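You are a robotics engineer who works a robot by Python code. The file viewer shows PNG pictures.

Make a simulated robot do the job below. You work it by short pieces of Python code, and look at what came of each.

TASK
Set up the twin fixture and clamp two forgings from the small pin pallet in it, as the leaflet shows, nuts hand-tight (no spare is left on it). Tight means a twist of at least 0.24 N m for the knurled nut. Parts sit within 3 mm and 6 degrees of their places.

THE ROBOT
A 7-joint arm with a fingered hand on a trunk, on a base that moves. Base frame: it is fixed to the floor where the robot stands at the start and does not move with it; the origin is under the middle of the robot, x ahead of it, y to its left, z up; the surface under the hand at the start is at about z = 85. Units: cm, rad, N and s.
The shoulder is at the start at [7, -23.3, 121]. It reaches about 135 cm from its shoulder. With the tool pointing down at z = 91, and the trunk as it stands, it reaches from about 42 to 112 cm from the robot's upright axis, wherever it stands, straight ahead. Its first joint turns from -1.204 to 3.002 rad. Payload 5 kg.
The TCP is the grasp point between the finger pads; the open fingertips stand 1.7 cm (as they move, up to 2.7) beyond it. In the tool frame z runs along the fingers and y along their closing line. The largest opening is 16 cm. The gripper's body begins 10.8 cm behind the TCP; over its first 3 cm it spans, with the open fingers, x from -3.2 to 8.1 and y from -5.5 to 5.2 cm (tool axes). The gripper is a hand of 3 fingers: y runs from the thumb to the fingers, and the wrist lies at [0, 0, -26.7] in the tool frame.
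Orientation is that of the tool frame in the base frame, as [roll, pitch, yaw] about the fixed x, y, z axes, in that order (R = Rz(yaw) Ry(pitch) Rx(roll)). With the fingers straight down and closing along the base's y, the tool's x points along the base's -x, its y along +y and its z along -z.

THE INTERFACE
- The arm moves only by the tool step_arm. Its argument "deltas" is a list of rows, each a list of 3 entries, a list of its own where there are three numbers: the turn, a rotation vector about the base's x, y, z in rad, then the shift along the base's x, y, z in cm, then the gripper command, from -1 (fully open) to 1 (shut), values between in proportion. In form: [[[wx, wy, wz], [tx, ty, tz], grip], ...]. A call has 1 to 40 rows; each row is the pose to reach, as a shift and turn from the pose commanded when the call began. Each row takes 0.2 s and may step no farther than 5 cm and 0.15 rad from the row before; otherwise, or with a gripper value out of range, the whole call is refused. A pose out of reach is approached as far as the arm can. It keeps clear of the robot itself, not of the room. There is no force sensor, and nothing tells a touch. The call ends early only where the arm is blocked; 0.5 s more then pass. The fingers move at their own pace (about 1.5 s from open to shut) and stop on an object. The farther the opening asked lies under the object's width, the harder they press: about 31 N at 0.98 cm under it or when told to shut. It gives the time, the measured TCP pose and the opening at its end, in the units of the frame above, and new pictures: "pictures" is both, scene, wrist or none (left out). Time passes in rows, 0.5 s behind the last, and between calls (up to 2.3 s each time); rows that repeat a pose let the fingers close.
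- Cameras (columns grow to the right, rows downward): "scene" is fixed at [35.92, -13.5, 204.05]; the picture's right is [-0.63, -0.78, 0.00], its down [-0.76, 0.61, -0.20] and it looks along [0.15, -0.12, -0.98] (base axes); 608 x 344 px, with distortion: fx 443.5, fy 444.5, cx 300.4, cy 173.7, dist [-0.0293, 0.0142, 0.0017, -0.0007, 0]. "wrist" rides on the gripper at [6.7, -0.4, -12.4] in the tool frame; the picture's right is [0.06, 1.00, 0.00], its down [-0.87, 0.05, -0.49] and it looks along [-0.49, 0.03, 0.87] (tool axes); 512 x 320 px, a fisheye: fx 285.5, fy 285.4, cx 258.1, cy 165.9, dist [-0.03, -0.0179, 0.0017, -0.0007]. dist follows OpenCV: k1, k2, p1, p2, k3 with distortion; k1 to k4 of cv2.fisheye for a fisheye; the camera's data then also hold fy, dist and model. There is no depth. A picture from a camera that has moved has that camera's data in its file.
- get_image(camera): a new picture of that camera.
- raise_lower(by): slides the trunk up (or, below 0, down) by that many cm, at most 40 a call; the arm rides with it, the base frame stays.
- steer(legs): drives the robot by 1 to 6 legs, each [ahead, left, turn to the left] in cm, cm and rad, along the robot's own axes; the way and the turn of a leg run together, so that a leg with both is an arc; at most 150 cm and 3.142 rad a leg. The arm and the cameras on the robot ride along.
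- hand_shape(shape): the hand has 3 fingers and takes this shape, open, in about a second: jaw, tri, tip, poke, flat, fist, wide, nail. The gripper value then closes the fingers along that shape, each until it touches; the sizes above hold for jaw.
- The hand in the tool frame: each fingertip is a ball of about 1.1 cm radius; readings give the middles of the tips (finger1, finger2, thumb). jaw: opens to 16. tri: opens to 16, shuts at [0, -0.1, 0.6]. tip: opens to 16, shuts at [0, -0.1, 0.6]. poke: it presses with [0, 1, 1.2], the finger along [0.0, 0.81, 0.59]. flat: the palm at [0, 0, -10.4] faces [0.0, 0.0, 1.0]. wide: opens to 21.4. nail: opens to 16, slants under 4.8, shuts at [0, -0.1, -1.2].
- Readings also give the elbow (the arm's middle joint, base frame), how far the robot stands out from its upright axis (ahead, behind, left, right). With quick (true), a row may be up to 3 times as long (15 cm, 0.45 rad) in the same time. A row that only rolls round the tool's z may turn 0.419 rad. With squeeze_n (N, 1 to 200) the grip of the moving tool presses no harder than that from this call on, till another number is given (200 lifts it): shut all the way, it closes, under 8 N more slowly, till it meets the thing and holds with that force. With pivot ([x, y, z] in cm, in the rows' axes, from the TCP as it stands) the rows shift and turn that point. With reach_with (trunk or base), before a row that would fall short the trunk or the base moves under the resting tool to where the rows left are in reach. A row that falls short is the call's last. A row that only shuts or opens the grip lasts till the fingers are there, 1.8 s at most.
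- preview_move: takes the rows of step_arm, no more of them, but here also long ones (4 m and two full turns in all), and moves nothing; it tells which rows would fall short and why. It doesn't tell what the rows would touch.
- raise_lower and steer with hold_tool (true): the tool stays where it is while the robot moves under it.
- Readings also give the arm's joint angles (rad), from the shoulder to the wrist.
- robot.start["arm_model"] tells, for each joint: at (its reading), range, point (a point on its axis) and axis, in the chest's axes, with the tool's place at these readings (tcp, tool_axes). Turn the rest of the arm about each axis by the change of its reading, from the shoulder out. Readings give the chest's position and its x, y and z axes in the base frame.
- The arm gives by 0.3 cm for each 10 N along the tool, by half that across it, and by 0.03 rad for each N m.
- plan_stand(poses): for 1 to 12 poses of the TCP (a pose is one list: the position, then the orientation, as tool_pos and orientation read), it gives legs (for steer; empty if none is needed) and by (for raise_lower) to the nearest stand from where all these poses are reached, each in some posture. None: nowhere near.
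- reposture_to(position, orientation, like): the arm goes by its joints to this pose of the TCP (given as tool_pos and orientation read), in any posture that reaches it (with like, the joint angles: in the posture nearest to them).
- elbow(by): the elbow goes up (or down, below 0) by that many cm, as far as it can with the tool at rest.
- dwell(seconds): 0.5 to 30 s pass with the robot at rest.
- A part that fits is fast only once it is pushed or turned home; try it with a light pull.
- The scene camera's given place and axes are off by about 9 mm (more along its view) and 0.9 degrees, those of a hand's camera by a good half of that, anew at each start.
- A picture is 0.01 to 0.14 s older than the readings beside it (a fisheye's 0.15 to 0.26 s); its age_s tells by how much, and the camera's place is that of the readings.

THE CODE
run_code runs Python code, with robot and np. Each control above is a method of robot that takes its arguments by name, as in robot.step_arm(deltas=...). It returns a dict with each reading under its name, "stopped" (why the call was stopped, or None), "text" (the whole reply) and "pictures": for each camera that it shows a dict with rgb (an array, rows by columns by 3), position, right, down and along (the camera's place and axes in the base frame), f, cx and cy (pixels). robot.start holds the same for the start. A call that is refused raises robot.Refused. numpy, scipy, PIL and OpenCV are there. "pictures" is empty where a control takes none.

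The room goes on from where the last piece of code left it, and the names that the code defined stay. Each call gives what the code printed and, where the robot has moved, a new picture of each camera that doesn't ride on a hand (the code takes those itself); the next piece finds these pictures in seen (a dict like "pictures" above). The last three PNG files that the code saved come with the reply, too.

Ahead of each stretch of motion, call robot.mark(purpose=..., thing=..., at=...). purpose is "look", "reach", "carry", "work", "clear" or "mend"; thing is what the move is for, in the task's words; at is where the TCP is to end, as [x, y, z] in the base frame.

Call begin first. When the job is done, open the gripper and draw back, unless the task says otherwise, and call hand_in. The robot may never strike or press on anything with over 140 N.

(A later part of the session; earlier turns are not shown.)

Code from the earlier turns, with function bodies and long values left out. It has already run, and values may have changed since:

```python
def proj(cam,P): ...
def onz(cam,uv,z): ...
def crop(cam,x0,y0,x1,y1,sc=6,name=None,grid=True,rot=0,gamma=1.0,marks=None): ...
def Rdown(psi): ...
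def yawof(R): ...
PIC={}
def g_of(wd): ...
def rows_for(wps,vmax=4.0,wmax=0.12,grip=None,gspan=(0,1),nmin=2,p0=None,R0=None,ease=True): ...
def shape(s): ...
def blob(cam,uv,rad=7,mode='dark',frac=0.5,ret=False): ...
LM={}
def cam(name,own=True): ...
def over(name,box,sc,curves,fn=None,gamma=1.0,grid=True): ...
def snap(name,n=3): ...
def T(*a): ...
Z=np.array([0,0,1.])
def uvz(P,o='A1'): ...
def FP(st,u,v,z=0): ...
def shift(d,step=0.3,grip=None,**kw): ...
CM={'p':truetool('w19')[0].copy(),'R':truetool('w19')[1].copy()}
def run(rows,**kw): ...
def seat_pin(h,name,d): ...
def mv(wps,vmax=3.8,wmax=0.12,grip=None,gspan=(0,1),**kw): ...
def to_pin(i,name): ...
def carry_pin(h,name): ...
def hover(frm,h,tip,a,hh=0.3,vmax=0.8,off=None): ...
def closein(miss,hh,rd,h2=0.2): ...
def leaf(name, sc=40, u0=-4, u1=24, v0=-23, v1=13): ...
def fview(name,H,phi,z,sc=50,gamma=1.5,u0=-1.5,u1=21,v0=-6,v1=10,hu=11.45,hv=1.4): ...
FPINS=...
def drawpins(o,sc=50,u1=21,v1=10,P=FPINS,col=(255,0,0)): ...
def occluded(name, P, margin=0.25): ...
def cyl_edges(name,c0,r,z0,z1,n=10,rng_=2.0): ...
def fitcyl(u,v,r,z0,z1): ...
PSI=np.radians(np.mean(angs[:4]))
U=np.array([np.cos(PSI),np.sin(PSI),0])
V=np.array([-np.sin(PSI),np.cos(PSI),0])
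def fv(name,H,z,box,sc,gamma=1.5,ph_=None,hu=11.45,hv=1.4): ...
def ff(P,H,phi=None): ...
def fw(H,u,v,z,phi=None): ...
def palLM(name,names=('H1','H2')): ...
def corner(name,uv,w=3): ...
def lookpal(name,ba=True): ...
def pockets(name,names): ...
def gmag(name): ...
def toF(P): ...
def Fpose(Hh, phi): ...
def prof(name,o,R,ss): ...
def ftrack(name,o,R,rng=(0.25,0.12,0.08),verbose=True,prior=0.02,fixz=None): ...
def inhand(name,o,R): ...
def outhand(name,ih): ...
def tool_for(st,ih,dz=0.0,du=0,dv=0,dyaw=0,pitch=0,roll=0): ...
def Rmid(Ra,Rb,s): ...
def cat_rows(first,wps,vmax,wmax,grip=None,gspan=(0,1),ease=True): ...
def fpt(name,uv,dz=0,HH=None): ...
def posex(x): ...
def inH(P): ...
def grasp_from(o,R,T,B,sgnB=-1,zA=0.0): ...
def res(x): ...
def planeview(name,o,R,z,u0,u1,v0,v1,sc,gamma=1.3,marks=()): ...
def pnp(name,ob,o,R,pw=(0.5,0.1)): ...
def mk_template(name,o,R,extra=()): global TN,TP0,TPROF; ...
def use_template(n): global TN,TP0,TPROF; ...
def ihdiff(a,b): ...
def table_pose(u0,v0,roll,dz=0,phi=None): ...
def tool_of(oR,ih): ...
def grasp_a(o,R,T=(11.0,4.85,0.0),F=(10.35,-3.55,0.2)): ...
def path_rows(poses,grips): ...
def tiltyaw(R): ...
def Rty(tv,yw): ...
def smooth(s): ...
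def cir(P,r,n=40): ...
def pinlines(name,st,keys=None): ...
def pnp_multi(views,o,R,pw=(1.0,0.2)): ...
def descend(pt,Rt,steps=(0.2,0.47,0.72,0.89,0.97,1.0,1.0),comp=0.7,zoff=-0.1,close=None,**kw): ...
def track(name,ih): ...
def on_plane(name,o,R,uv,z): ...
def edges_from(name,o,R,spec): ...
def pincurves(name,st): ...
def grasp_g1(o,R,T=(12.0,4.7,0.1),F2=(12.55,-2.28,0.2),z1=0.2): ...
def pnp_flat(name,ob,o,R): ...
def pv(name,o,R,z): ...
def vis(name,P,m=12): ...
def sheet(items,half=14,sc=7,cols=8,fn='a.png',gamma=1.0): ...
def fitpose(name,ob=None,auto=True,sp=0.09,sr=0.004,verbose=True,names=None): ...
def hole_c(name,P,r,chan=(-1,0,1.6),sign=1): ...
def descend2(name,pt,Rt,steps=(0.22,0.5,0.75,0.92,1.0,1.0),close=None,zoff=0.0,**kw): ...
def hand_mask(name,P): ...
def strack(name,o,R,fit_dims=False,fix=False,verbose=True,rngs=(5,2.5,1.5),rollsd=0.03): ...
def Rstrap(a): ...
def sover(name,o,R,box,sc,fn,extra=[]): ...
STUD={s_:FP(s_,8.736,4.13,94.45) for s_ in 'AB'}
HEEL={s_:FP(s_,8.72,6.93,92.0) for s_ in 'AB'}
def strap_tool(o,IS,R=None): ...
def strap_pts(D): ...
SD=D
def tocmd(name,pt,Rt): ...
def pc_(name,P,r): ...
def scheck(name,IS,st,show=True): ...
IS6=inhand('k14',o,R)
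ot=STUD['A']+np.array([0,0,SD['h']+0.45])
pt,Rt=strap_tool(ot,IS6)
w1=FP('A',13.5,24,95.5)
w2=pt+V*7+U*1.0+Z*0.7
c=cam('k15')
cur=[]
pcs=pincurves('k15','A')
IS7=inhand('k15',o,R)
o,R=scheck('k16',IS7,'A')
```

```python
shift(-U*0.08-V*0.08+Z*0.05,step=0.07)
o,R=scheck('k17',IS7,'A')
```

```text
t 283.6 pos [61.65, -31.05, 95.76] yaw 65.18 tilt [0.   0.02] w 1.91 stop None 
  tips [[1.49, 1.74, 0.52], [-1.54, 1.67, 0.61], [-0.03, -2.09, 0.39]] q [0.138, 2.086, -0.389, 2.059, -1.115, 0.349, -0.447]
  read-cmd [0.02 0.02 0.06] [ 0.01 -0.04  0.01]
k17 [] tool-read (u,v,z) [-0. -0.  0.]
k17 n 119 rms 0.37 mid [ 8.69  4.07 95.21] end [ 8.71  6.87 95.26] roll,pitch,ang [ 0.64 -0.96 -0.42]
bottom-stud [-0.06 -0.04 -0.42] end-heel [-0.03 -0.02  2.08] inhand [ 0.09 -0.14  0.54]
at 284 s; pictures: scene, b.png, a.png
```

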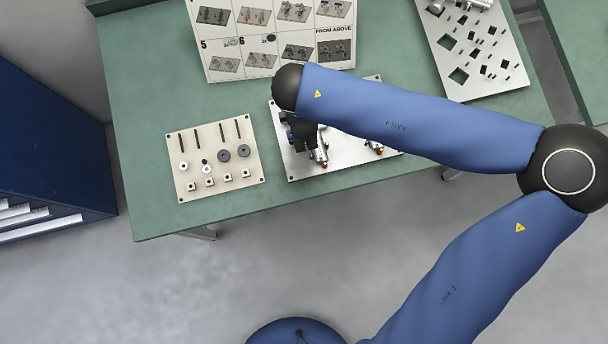

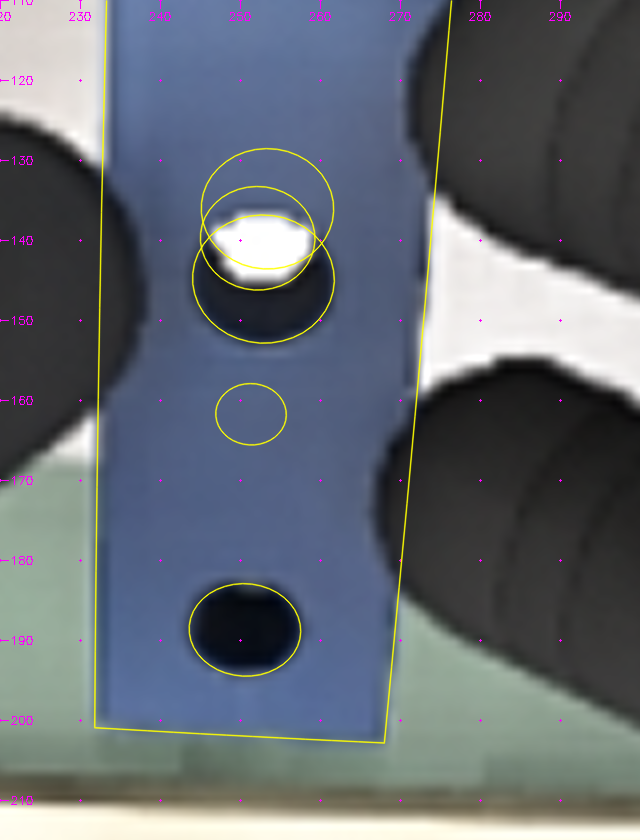

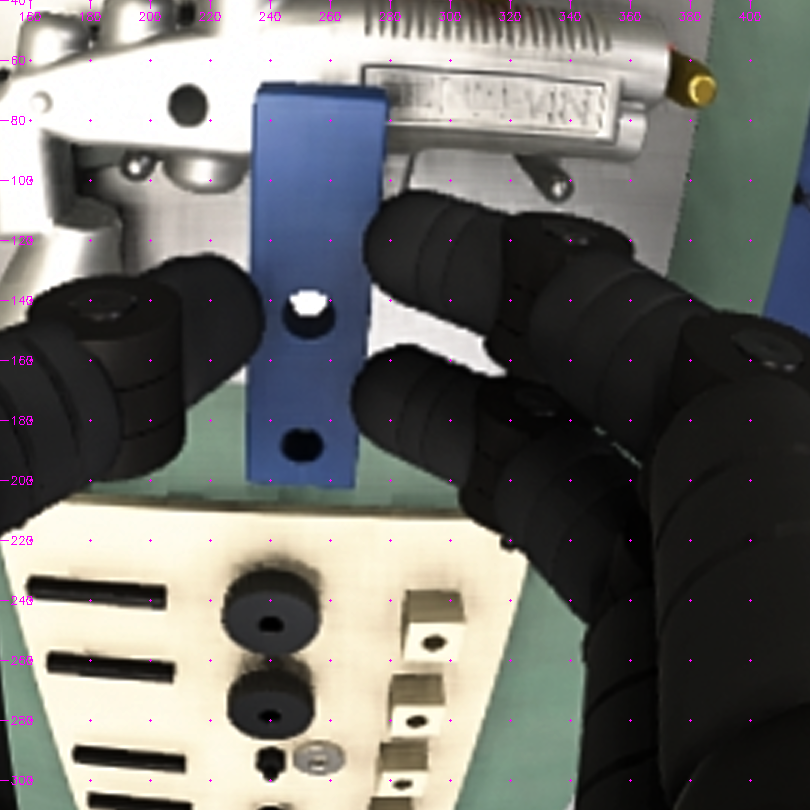

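```python
shift(U*0.04+V*0.03-Z*2.45,step=0.45)
o,R=scheck('k18',IS7,'A')
```

```text
t 285.3 pos [61.64, -31.09, 93.19] yaw 65.25 tilt [0.   0.02] w 1.96 stop None 
  tips [[1.49, 1.74, 0.52], [-1.55, 1.73, 0.48], [-0.03, -2.09, 0.39]] q [0.129, 2.054, -0.41, 2.058, -1.096, 0.311, -0.447]
  read-cmd [-0.04 -0.03 -0.06] [ 0.49 -0.07  0.07]
k18 [] tool-read (u,v,z) [-0.  0.  0.]
k18 n 109 rms 0.40 mid [ 8.72  4.02 92.65] end [ 8.78  6.81 92.85] roll,pitch,ang [ 2.58 -4.08 -1.22]
bottom-stud [-0.07 -0.02 -2.98] end-heel [ 0.01 -0.01 -0.33] inhand [ 0.11 -0.17  0.53]
at 285 s; pictures: scene, b.png, a.png
```

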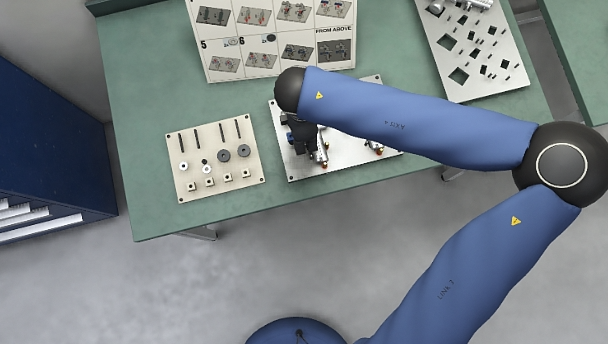

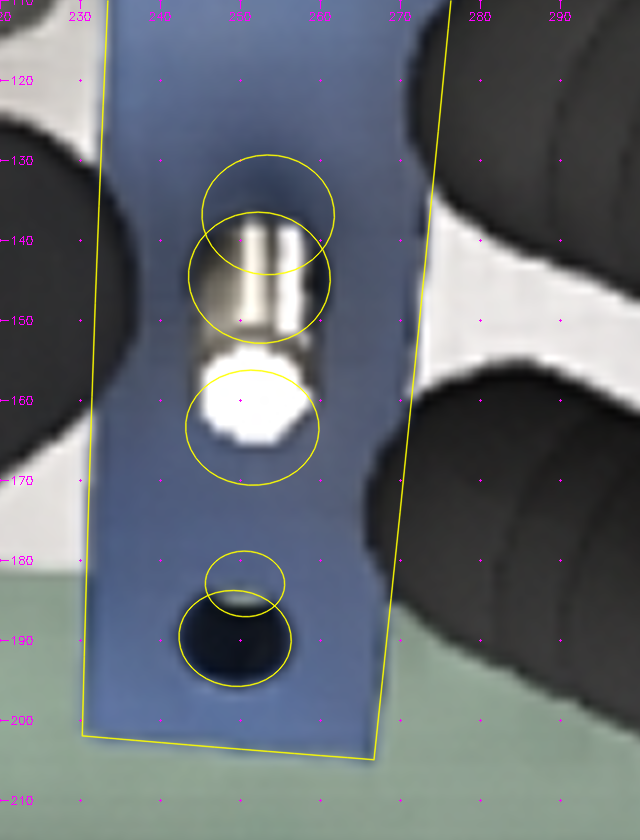

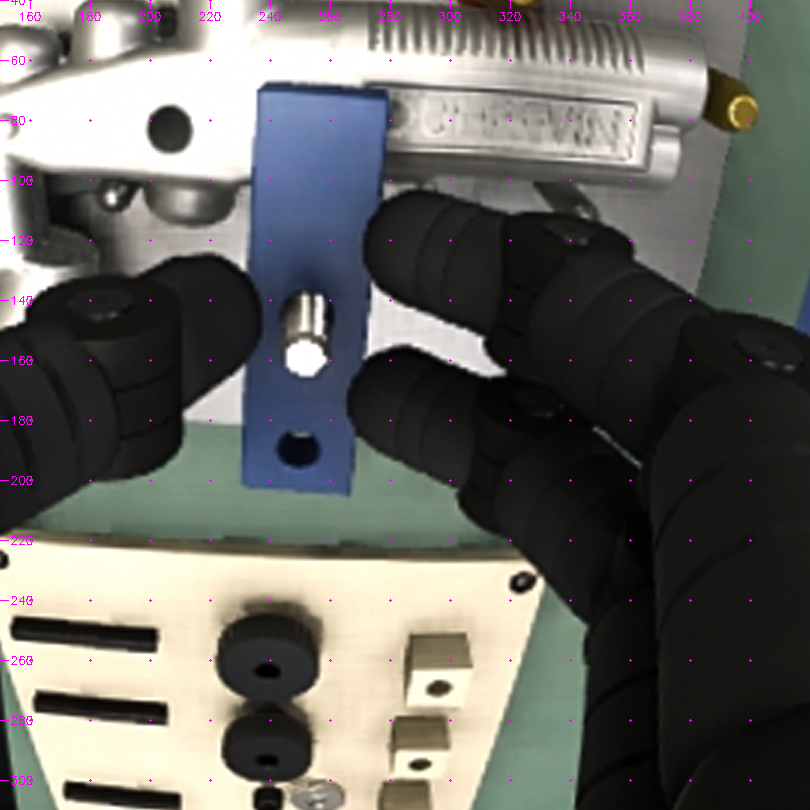

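```python
P=PIC['k18']
b1=blob(P,(324,234),5); b2=blob(P,(150,226.5),5); b3=blob(P,(252,159.5),8,mode='bright')
print(b1,b2,b3)
crop(P,0,0,512,320,2,'a.png',gamma=1.2)
over('k18',np.array([60,0,460,320]),3,pincurves('k18','A')+[pc_('k18',np.array(LM[k]),0.45) for k in ('KnR','KfR','FfL')],'b.png',gamma=1.2)
```

```text
[324.08 234.04] [148.74 226.26] [251.57 159.21]
at 285 s; pictures: a.png, b.png
```

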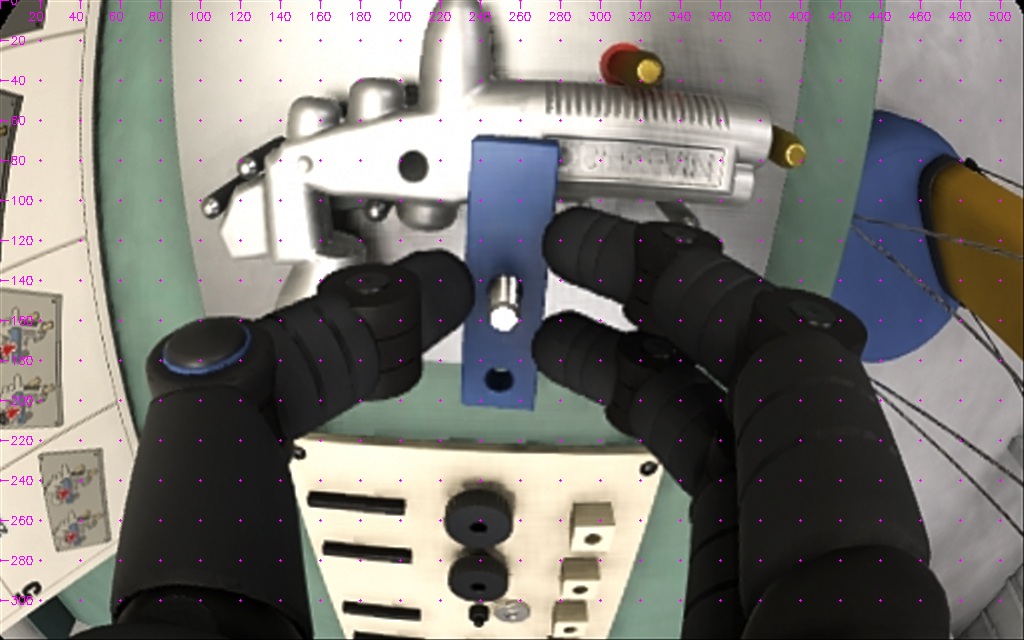

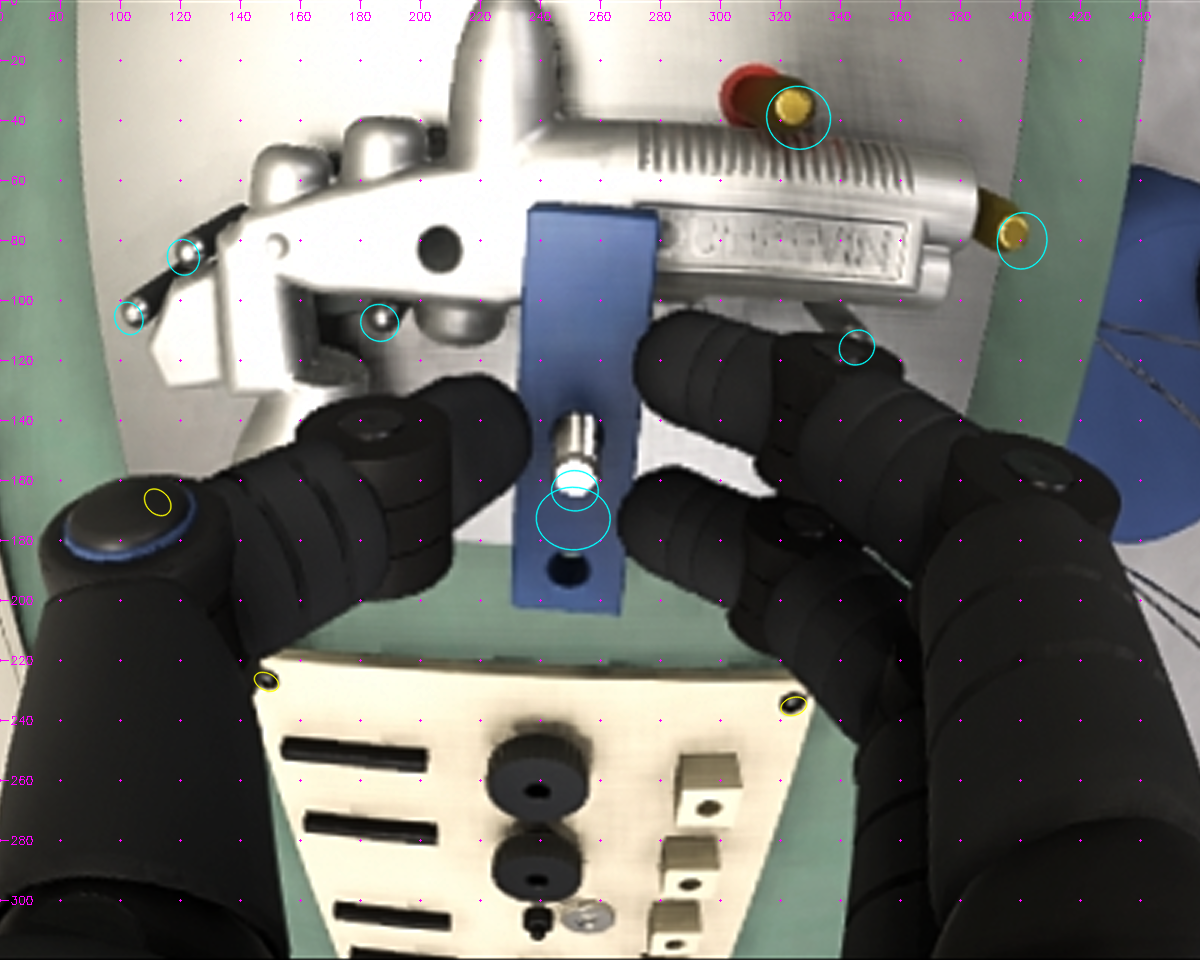

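```python
def bb(name,uv,rad=6,mode='bright'): return blob(PIC[name],uv,rad,mode=mode)
def yel(name,uv,rad=8):
    im=PIC[name]['rgb'].astype(float); x,y=int(round(uv[0])),int(round(uv[1]))
    s=im[y-rad:y+rad+1,x-rad:x+rad+1]; w=(s[...,0]+s[...,1])/2-s[...,2]*0.8
    w=np.clip(w-(w.max()*0.6),0,None); w=np.minimum(w,w.max()*0.5)
    yy,xx=np.mgrid[y-rad:y+rad+1,x-rad:x+rad+1]
    return np.array([(w*xx).sum()/w.sum(),(w*yy).sum()/w.sum()])
LA={}
for k,uv in dict(p1=(379,67),p2=(314.5,32)).items():
    LA[k]=onz(cam('k15'),yel('k15',uv),90.8).ravel(); print(k,uvz(LA[k]))
for k in ('m','f1','f2','nl'): LA[k]=FP('A',FPINS[k][0],FPINS[k][1],90.15)
ob=[('KnR',np.array(LM['KnR']),b1,0.4),('KfR',np.array(LM['KfR']),np.array([149.3,226.3]),0.7),('stud',STUD['A'],b3,0.6),
    ('p1',LA['p1'],yel('k18',(397.5,77)),0.5),('p2',LA['p2'],yel('k18',(324.5,35)),0.5)]
fitpose('k18',ob=ob,auto=False,sp=0.2)
o,R=outhand('k18',inhand('k18',o,R)) if False else (o,R)
o,R=strack('k18',o+Z*0.2,R,rollsd=0.1)
b=o-R[:,2]*SD['h']; e=b+R[:,0]*SD['d']
print('bottom-stud',np.round(uvz(b)-uvz(STUD['A']),3),'end-heel',np.round(uvz(e)-uvz(HEEL['A']),3),'inhand',np.round(inhand('k18',o,R)[0],3))
sover('k18',o,R,np.array([220,110,300,215]),8,'b.png',[pc_('k18',STUD['A'],0.4),pc_('k18',HEEL['A'],0.3),pc_('k18',b,SD['r1']),pc_('k18',e,SD['r2'])])
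crop(PIC['k18'],235,175,265,205,25,'a.png',gamma=1.6)
print(uvz(HEEL['A']),uvz(STUD['A']),uvz(HEEL['B']),uvz(STUD['B']))
```

```text
p1 [ 0.07 -0.08 90.8 ]
p2 [ 5.02 -1.88 90.8 ]
k18 [('KnR', [-0.1, -0.3]), ('KfR', [-0.1, -0.2]), ('stud', [-0.5, 0.4]), ('p1', [0.2, -0.1]), ('p2', [0.4, 0.1])] tool-read (u,v,z) [-0.03  0.04  0.29]
k18 n 108 rms 0.39 mid [ 8.69  4.06 92.94] end [ 8.76  6.85 93.13] roll,pitch,ang [ 2.38 -3.76 -1.36]
bottom-stud [-0.09  0.01 -2.69] end-heel [-0.01  0.02 -0.05] inhand [ 0.11 -0.17  0.54]
[ 8.72  6.93 92.  ] [ 8.74  4.13 94.45] [ 8.74 -8.3  92.  ] [  8.76 -11.1   94.45]
at 285 s; pictures: b.png, a.png
```

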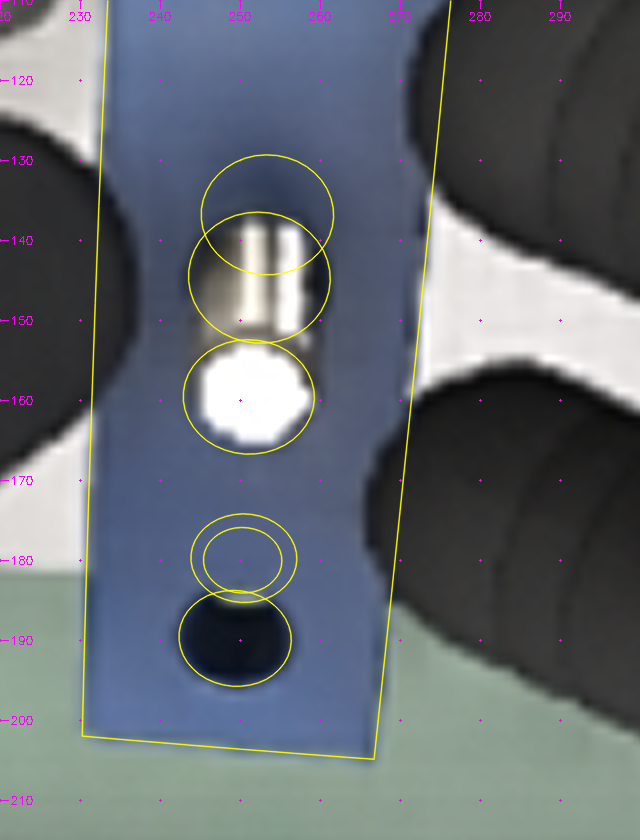

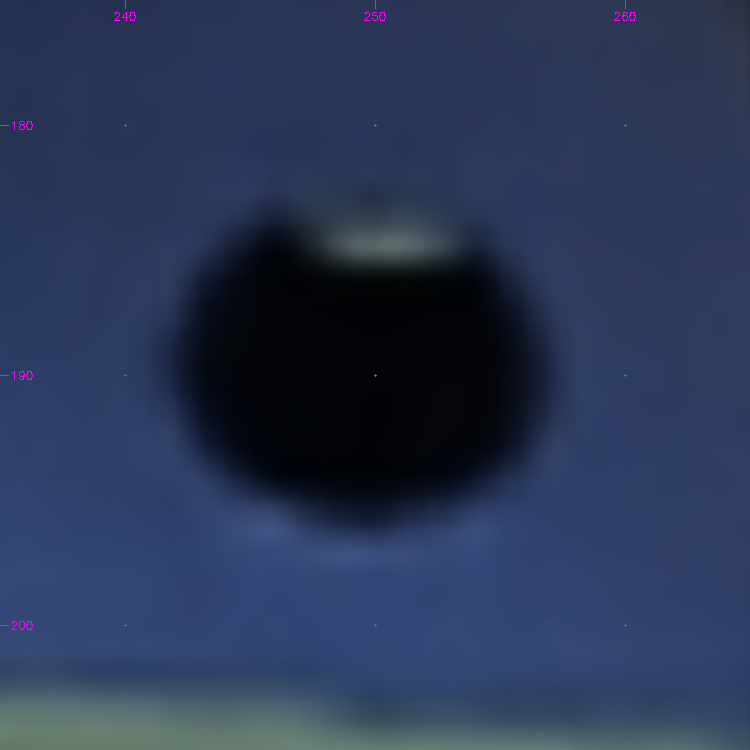

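```python
def acheck(name,IS):
    snap(name)
    c=cam(name); ob=[]
    for k in ('KnR','KfR'):
        uv=proj(c,np.array([LM[k]]))[0]
        ob.append((k,np.array(LM[k]),blob(PIC[name],uv,4),0.5))
    for k in ('p1','p2'):
        uv=proj(c,np.array([LA[k]]))[0]
        ob.append((k,LA[k],yel(name,yel(name,uv,9),8),0.5))
    uv=proj(c,np.array([STUD['A']]))[0]
    ob.append(('stud',STUD['A'],blob(PIC[name],blob(PIC[name],uv,9,mode='bright'),8,mode='bright'),0.8))
    fitpose(name,ob=ob,auto=False,sp=0.2)
    o,R=outhand(name,IS)
    o,R=strack(name,o,R,rollsd=0.1)
    b=o-R[:,2]*SD['h']; e=b+R[:,0]*SD['d']
    print('bottom-stud',np.round(uvz(b)-uvz(STUD['A']),3),'end-heel',np.round(uvz(e)-uvz(HEEL['A']),3),'inhand',np.round(inhand(name,o,R)[0],3))
    sover(name,o,R,np.array([220,110,300,215]),8,'b.png',[pc_(name,STUD['A'],0.4),pc_(name,HEEL['A'],0.3),pc_(name,b,SD['r1']),pc_(name,e,SD['r2'])])
    crop(PIC[name],150,40,420,310,3,'a.png',gamma=1.3)
    return o,R
shift(U*0.09+Z*0.05,step=0.06)
o,R=acheck('k19',IS7)
```

```text
t 285.7 pos [61.64, -31.07, 93.23] yaw 65.19 tilt [0.   0.02] w 1.94 stop None 
  tips [[1.49, 1.74, 0.52], [-1.55, 1.73, 0.48], [-0.03, -2.09, 0.39]] q [0.129, 2.056, -0.41, 2.059, -1.096, 0.309, -0.445]
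  read-cmd [-0.12  0.02 -0.07] [ 0.34 -0.13  0.01]
k19 [('KnR', [-0.2, -0.2]), ('KfR', [0.3, 0.1]), ('p1', [0.1, 0.1]), ('p2', [0.2, -0.0]), ('stud', [-0.8, -0.0])] tool-read (u,v,z) [0.02 0.08 0.03]
k19 n 110 rms 0.39 mid [ 8.76  4.09 92.63] end [ 8.84  6.88 92.73] roll,pitch,ang [ 7.94 -2.   -1.6 ]
bottom-stud [-0.14  0.   -2.99] end-heel [-0.04  0.02 -0.45] inhand [ 0.14 -0.2   0.62]
at 286 s; pictures: scene, b.png, a.png
```

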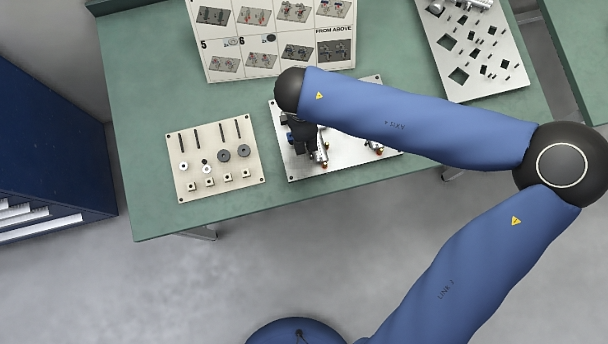

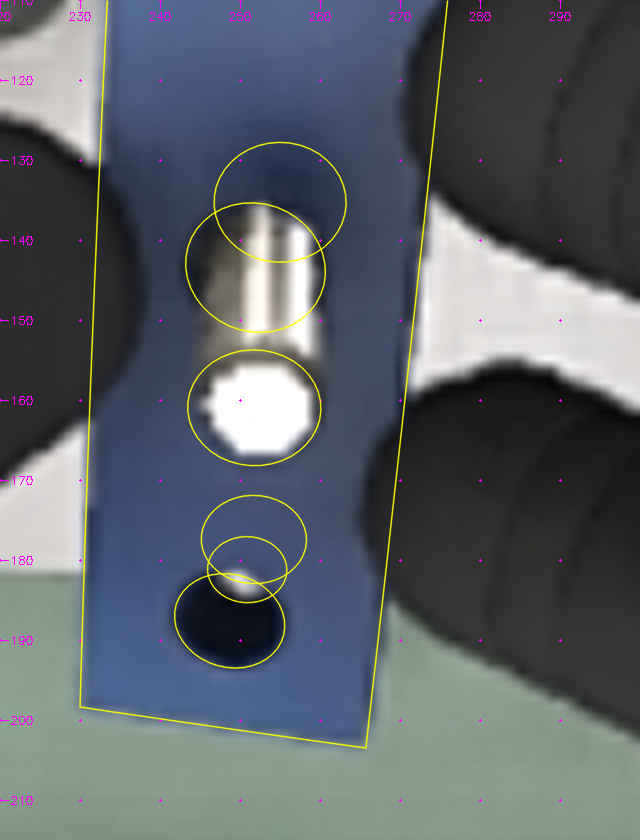

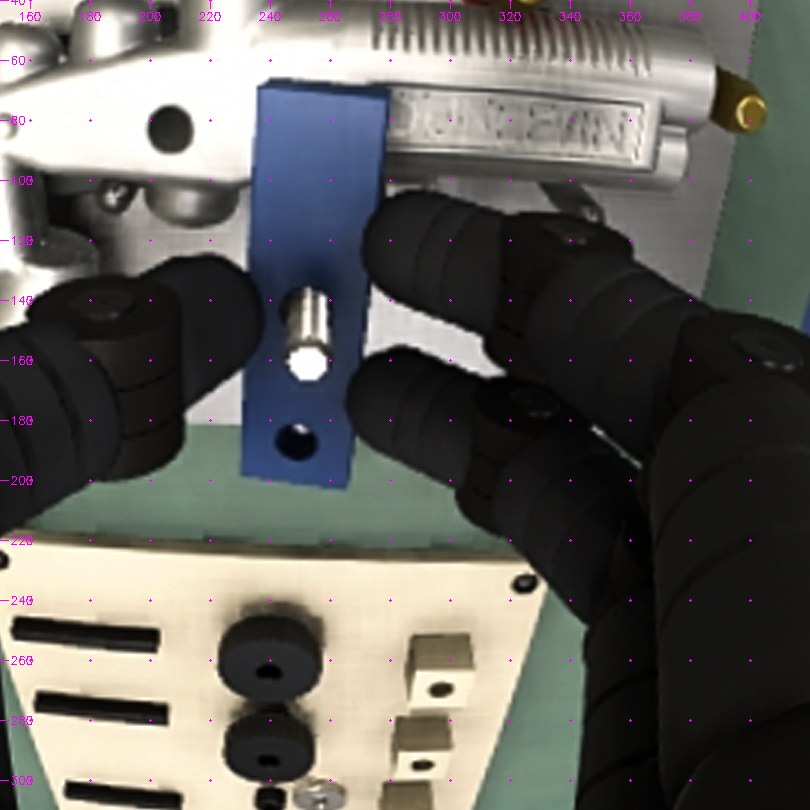

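```python
shift(-Z*1.05,step=0.27,grip=1,squeeze_n=9)
o,R=acheck('k20',inhand('k19',o,R))
```

```text
t 287.0 pos [61.68, -30.93, 92.33] yaw 65.36 tilt [0.   0.02] w 1.89 stop None 
  tips [[1.57, 1.85, 0.7], [-1.53, 1.75, 0.48], [0.08, -2.12, 0.43]] q [0.12, 2.046, -0.414, 2.056, -1.091, 0.298, -0.45]
  read-cmd [-0.08  0.16  0.08] [ 0.5  -0.2   0.18]
k20 [('KnR', [-0.4, 0.4]), ('KfR', [0.9, -0.7]), ('p1', [0.3, -0.1]), ('p2', [0.0, -0.1]), ('stud', [-1.0, 0.6])] tool-read (u,v,z) [ 0.06 -0.06  0.1 ]
k20 n 116 rms 0.41 mid [ 8.71  4.12 91.76] end [ 8.73  6.92 91.89] roll,pitch,ang [ 5.85 -2.7  -0.38]
bottom-stud [-0.15  0.05 -3.87] end-heel [-0.11  0.06 -1.28] inhand [ 0.11 -0.14  0.67]
at 287 s; pictures: scene, b.png, a.png
```

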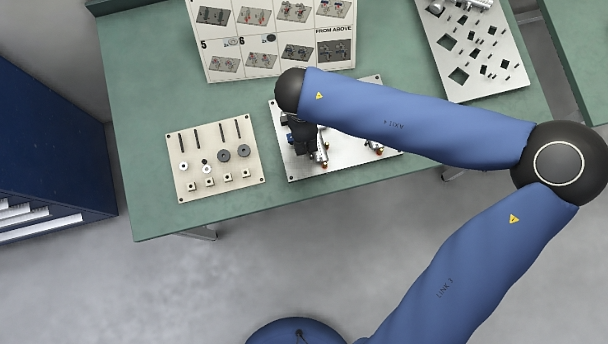

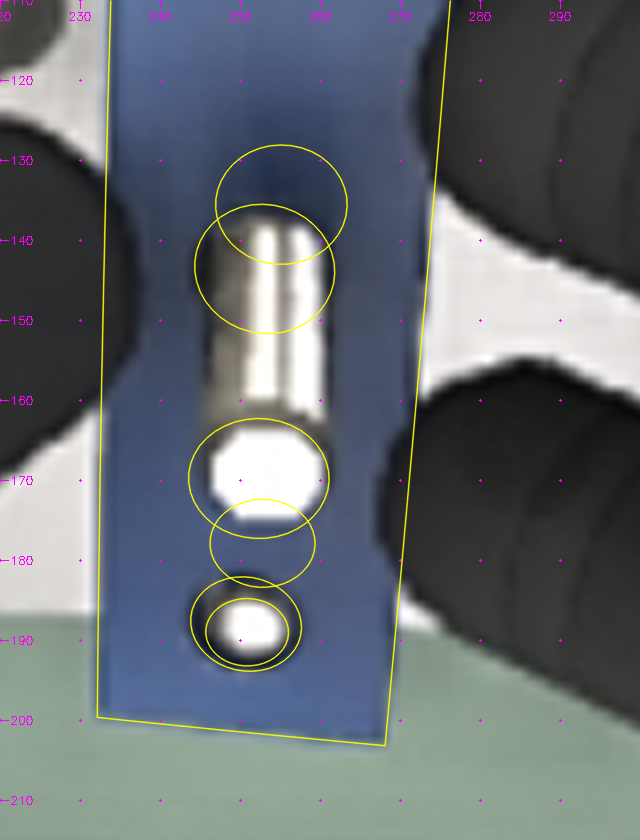

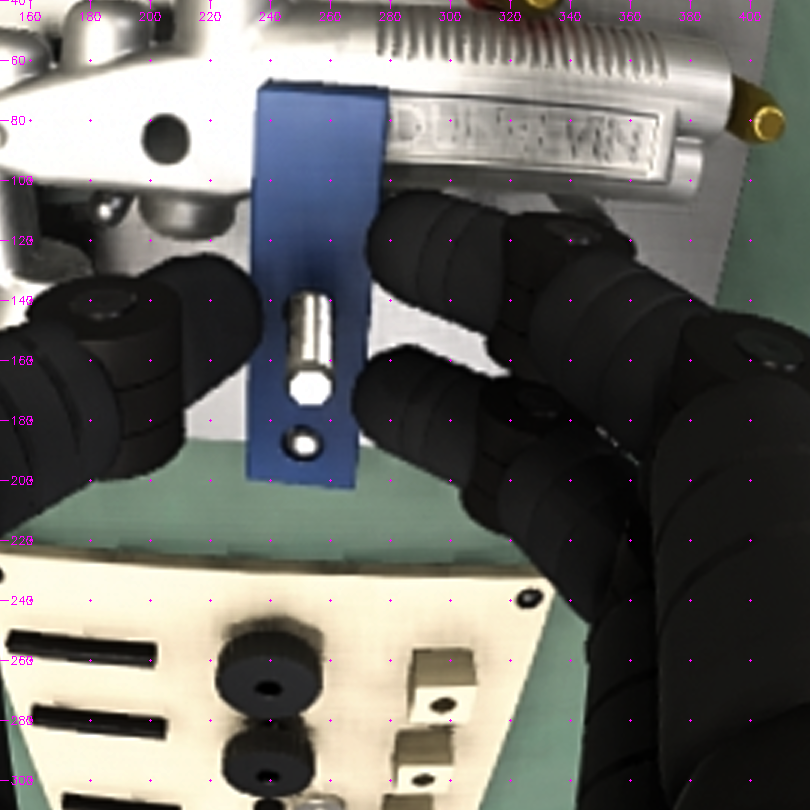

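```python
robot.mark(purpose='clear',thing='blue strap',at=[float(x) for x in CM['p']+Z*6])
p0=CM['p'].copy(); R0=CM['R'].copy()
g=g_of(3.8)
rows=path_rows([(p0-Z*0.15,R0),(p0-Z*0.15,R0),(p0-Z*0.15,R0),(p0+Z*0.4,R0),(p0+Z*1.8,R0),(p0+Z*3.8,R0),(p0+Z*5.4,R0),(p0+Z*6,R0)],[1,g,g,g,g,g,g,g])
r=run(rows)
shape('nail')
snap('m1'); fitpose('m1')
o2,R2=strack('m1',o-Z*0.25,Rstrap(0),rollsd=0.03)
crop(PIC['m1'],0,0,512,320,2,'a.png',gamma=1.3)
sover('m1',o2,R2,np.array([210,40,310,180]),7,'b.png',[pc_('m1',STUD['A'],0.4),pc_('m1',HEEL['A'],0.3)])
print(PIC['m1']['tips'],PIC['m1']['width'])
```

```text
t 290.5 pos [61.9, -31.19, 98.25] yaw 65.19 tilt [0.01 0.02] w 3.78 stop None 
  tips [[1.51, 2.92, 0.6], [-1.51, 2.93, 0.55], [-0.01, -3.14, 0.5]] q [0.159, 2.108, -0.375, 2.049, -1.133, 0.391, -0.457]
  read-cmd [ 0.14 -0.1  -0.  ] [ 0.42 -0.23  0.01]
t 291.4 pos [61.89, -31.19, 98.24] yaw 65.19 tilt [0.01 0.02] w 15.85 stop None 
  tips [[1.55, 8.92, 0.8], [-1.56, 8.73, 0.76], [-0.03, -8.99, 0.64]] q [0.159, 2.108, -0.375, 2.049, -1.133, 0.391, -0.457]
m1 [('FnL', [0.1, 0.1]), ('KnR', [-0.1, 0.0]), ('KnL', [0.1, -0.2]), ('KfR', [-0.0, -0.0]), ('KfL', [0.1, -0.1])] tool-read (u,v,z) [-0.08  0.12  0.03]
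m1 n 139 rms 0.37 mid [ 8.67  4.18 91.56] end [ 8.71  6.98 91.62] roll,pitch,ang [ 2.55 -1.25 -0.83]
[[ 1.55  8.92  0.8 ]
 [-1.56  8.73  0.76]
 [-0.03 -8.99  0.64]] 15.85
at 291 s; pictures: scene, a.png, b.png
```

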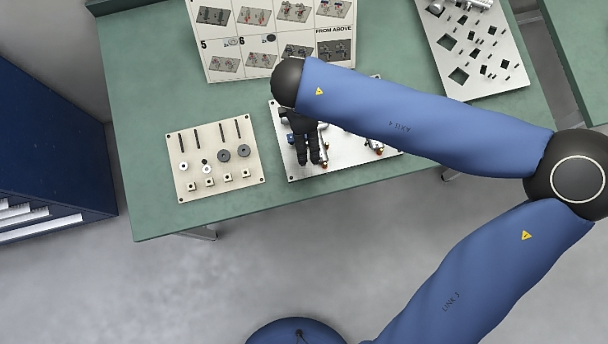

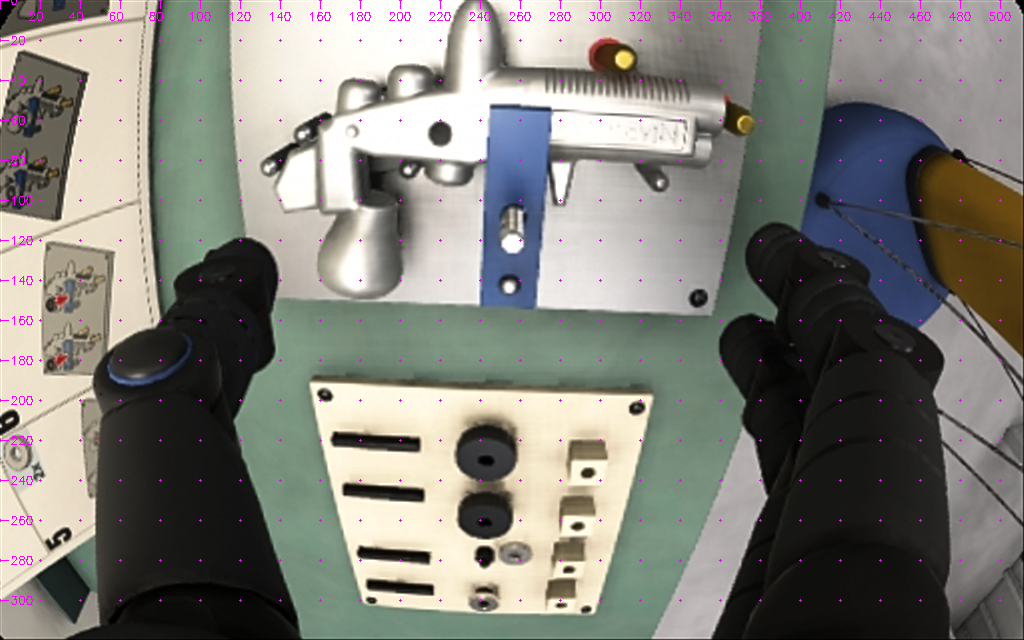

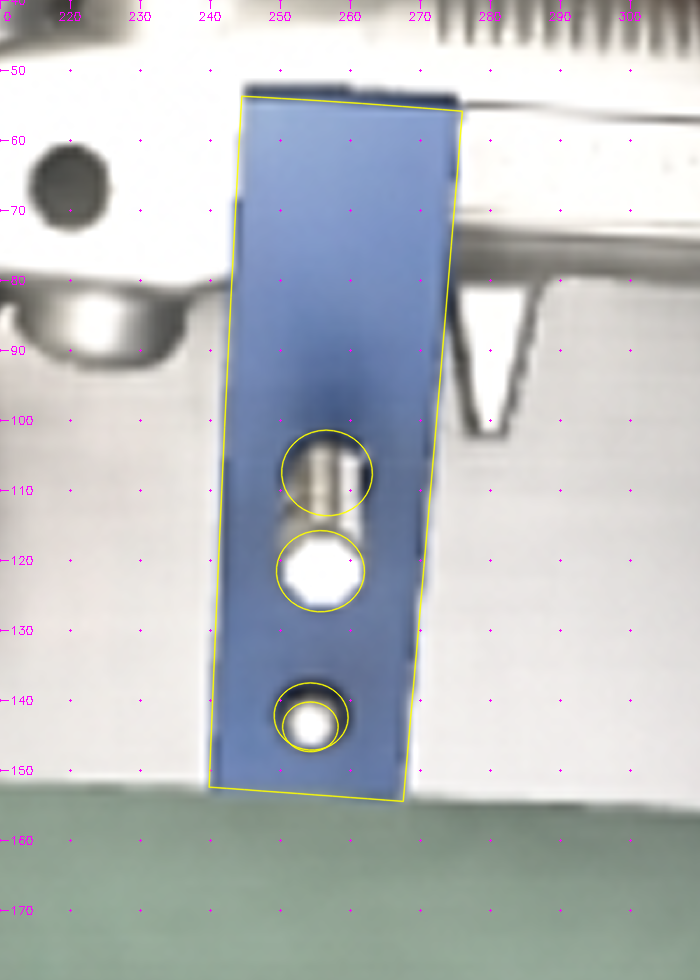

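```python
crop(PIC['k10'],340,0,420,120,9,'a.png',gamma=1.5)
crop(PIC['m1'],215,200,285,315,9,'b.png',gamma=1.6)
crop(PIC['k13'],355,0,440,130,8,'c.png',gamma=1.7)
for n in ['k1','k2','g1','w3','k10','k13','k14','m1']:
    c=cam(n); print(n,np.round(proj(c,np.array([FP('A',7.3,30.8,86.26),FP('A',9.5,36.7,87.0),FP('A',9.4,25.5,87.7),FP('A',9.4,20,87.7)])),0).tolist())
```

```text
k1 [[326.0, 227.0], [283.0, 272.0], [330.0, 182.0], [358.0, 112.0]]
k2 [[328.0, 253.0], [280.0, 299.0], [334.0, 208.0], [369.0, 128.0]]
g1 [[489.0, 19.0], [520.0, 43.0], [469.0, 34.0], [428.0, 31.0]]
w3 [[311.0, 113.0], [358.0, 137.0], [263.0, 132.0], [213.0, 129.0]]
k10 [[392.0, 94.0], [348.0, 165.0], [391.0, 19.0], [401.0, -52.0]]
k13 [[409.0, 107.0], [355.0, 189.0], [412.0, 16.0], [421.0, -66.0]]
k14 [[393.0, 96.0], [345.0, 172.0], [393.0, 15.0], [403.0, -60.0]]
m1 [[257.0, 277.0], [242.0, 301.0], [243.0, 261.0], [244.0, 230.0]]
at 291 s; pictures: a.png, b.png, c.png
```

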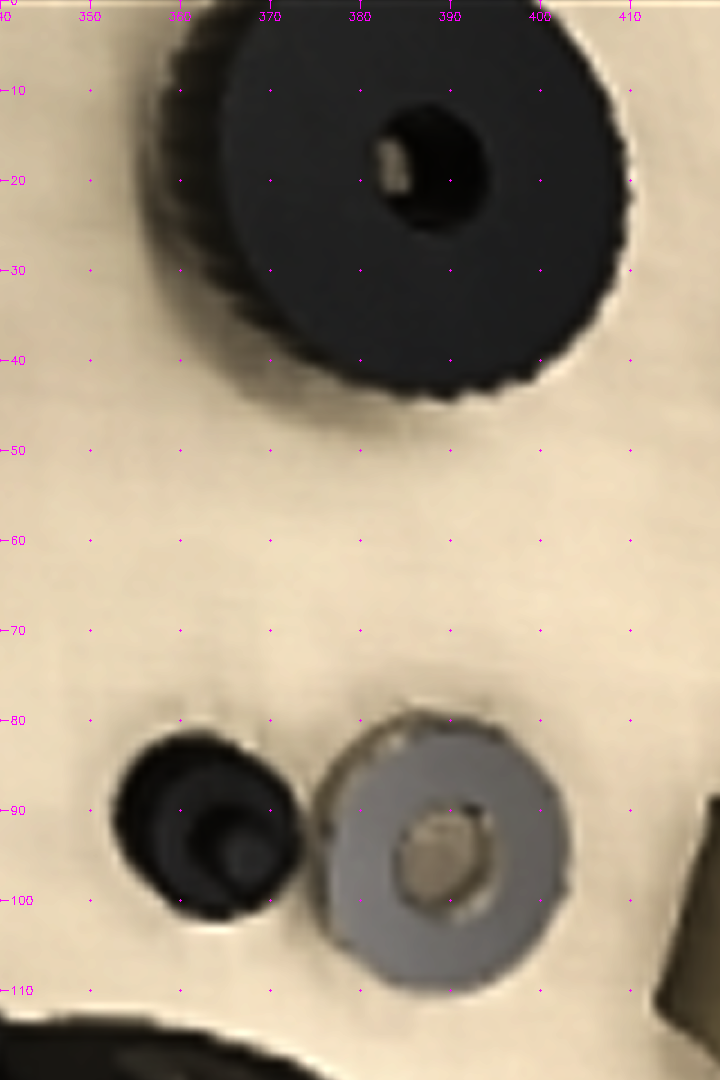

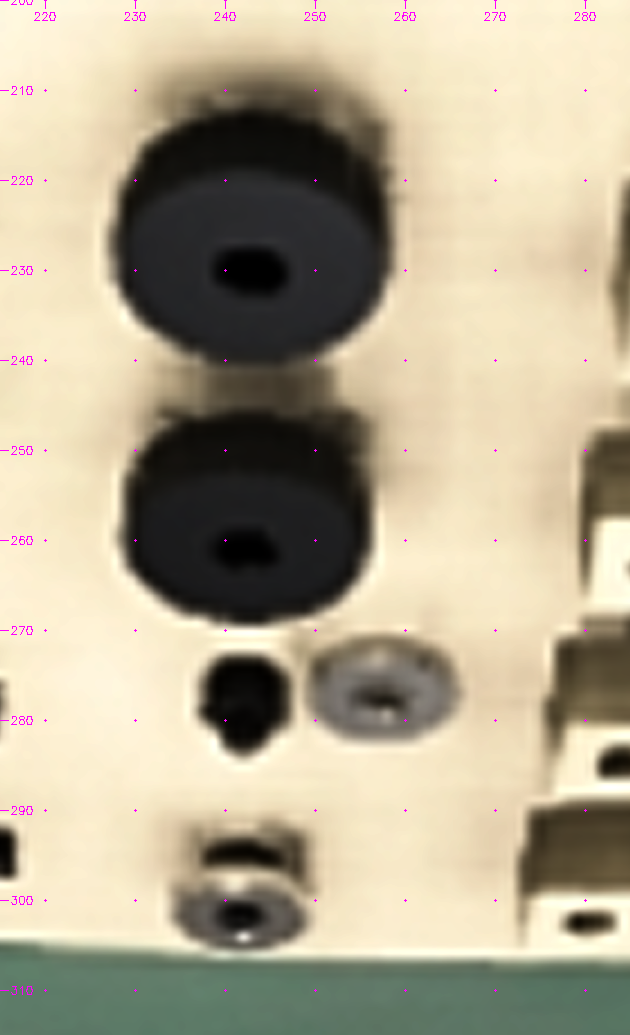

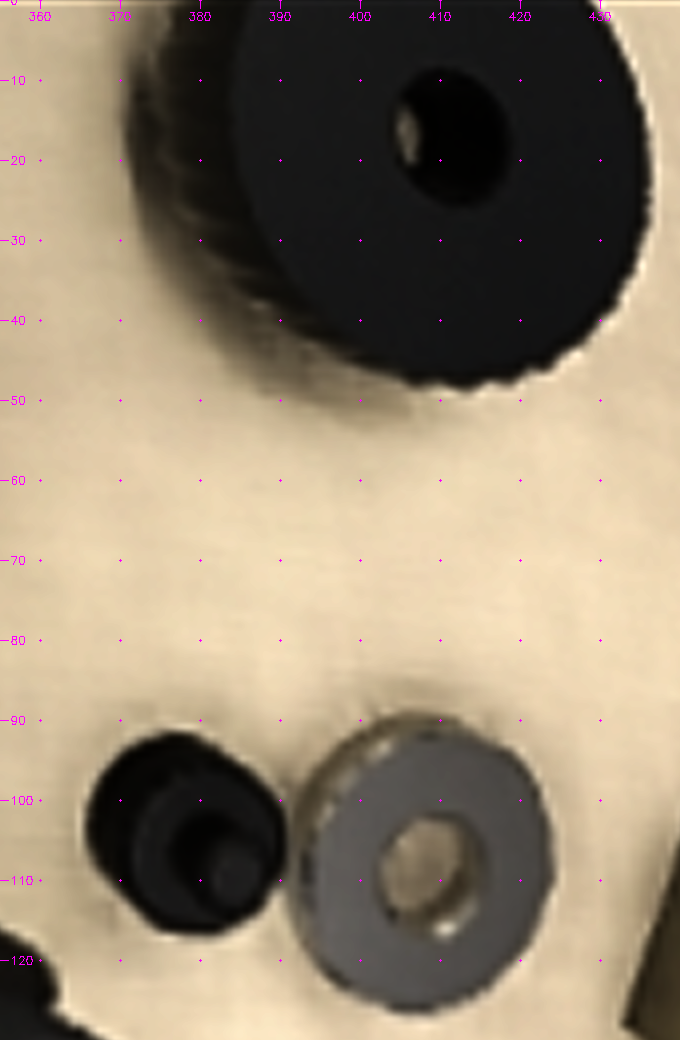

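```python
for nm,a in dict(wflat=('k10',(390,95.5),'k13',(409,108.8),'m1',(257.7,277.6),'k1',(325.5,228.5)),pin=('k10',(367.7,95.5),'k13',(384.3,109.5),'m1',(242,282)),nut2=('k10',(388,18.7),'k13',(411.5,17),'m1',(242,261)),wpost=('m1',(241.7,301.7),'k1',(283,273))).items():
    P,e=T(*a); print(nm,np.round(uvz(P),2),np.round(P,2),np.round(e,2))
crop(PIC['k1'],265,80,400,290,5,'a.png',gamma=1.5)
crop(PIC['w3'],180,95,385,165,6,'b.png',gamma=1.5)
```

```text
wflat [ 7.31 30.93 86.31] [71.48 -6.12 86.31] [[ 1.3  0.7]
 [-0.8 -0.2]
 [-0.3 -0.1]
 [ 0.  -0.2]]
pin [ 9.49 31.15 87.08] [73.56 -6.81 87.08] [[ 1.   0.2]
 [-1.3 -0.5]
 [ 0.   0.1]]
nut2 [ 9.53 25.56 87.71] [ 71.31 -11.92  87.71] [[ 1.4  0.1]
 [-1.6 -0.3]
 [-0.   0. ]]
wpost [ 9.5  36.84 87.  ] [75.9  -1.62 87.  ] [[-0.  -0. ]
 [ 0.   0.1]]
at 291 s; pictures: a.png, b.png
```

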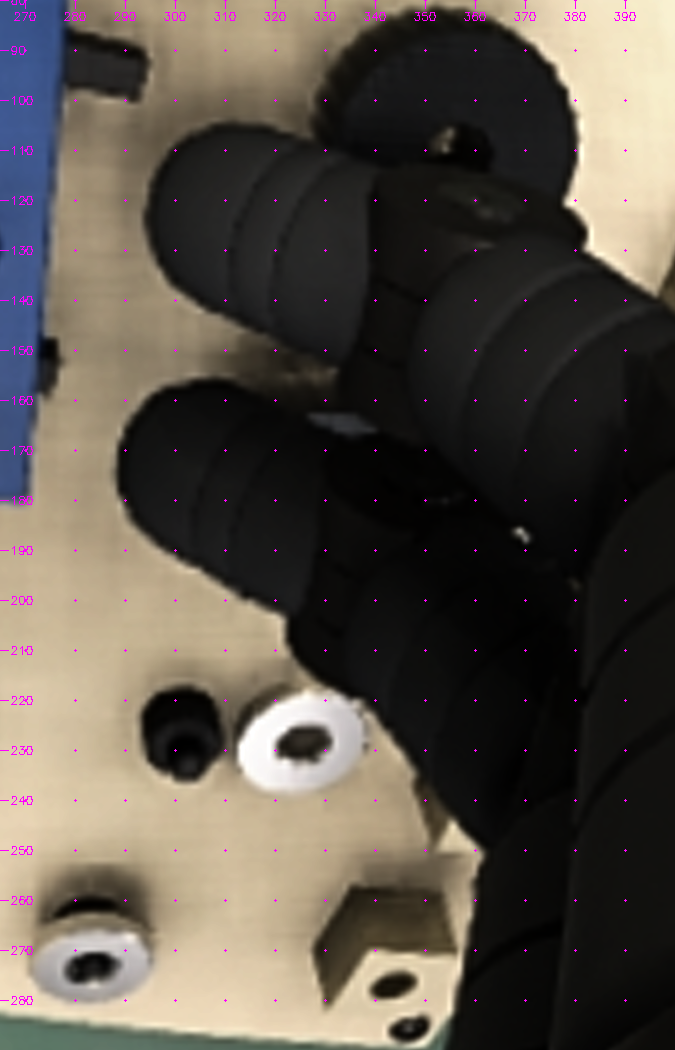

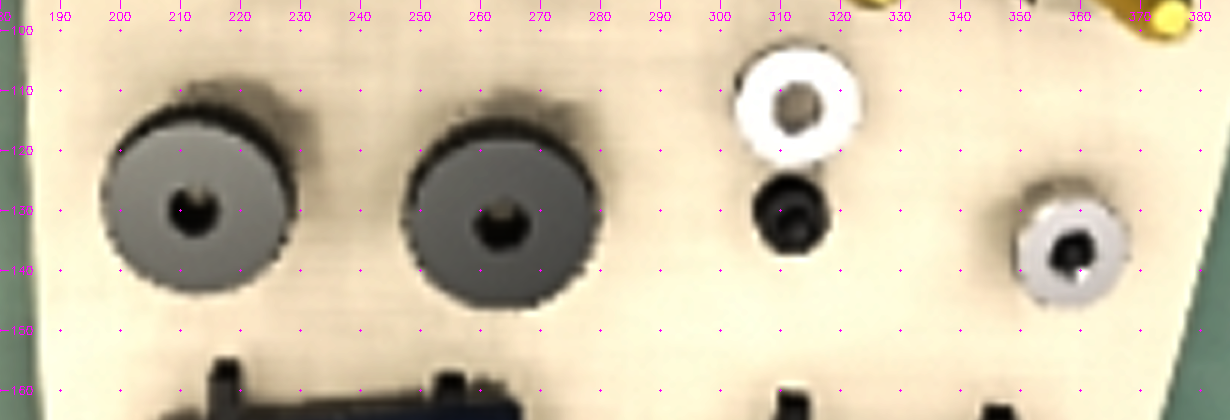

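```python
WF=FP('A',7.31,30.93,86.28); WP=FP('A',9.5,36.84,87.0)
Rw=Rdown(PSI)
hov=WF.copy(); hov[2]=90.3
w1=FP('A',8.2,15,98.3); w2=FP('A',7.4,28.5,94.0)
gw=g_of(3.2); print(gw)
wps=[(w1,Rmid(CM['R'],Rw,0.42)),(w2,Rmid(CM['R'],Rw,0.92)),(hov,Rw)]
rows=rows_for(wps,vmax=4.0,wmax=0.145,grip=gw,gspan=(0,0.5))
print(len(rows),[round(r[2],2) for r in rows]); print(robot.preview_move(deltas=rows)['text'])
robot.mark(purpose='reach',thing='washer',at=[float(WF[0]),float(WF[1]),86.5])
r=mv(wps,vmax=4.0,wmax=0.145,grip=gw,gspan=(0,0.5))
snap('m2'); fitpose('m2')
crop(PIC['m2'],0,0,512,320,2,'a.png',gamma=1.4)
crop(PIC['m2'],180,70,340,220,6,'b.png',gamma=1.8)
```

```text
0.6
14 [-0.77, -0.54, -0.31, -0.09, 0.14, 0.37, 0.6, 0.6, 0.6, 0.6, 0.6, 0.6, 0.6, 0.6]
every row is in reach
fingertips at the last pose, as now bent (base frame): [[73.6, 2.7, 89.6], [76.3, 1.3, 89.6], [67.6, -14.2, 89.7]]
t 294.7 pos [71.49, -5.92, 90.2] yaw -24.38 tilt [-0. -0.] w 3.36 stop None 
  tips [[1.59, 2.58, -1.21], [-1.46, 2.57, -1.17], [-0.05, -2.78, -1.29]] q [-0.646, 2.227, 0.379, 2.059, -1.009, 0.272, 1.588]
  read-cmd [ 0.01  0.2  -0.1 ] [-0.26  0.06 -0.21]
m2 [('KnR', [0.0, 0.0]), ('KnL', [0.0, -0.1]), ('KfL', [-0.0, 0.1])] tool-read (u,v,z) [ 0.04 -0.14  0.05]
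at 295 s; pictures: scene, a.png, b.png
```

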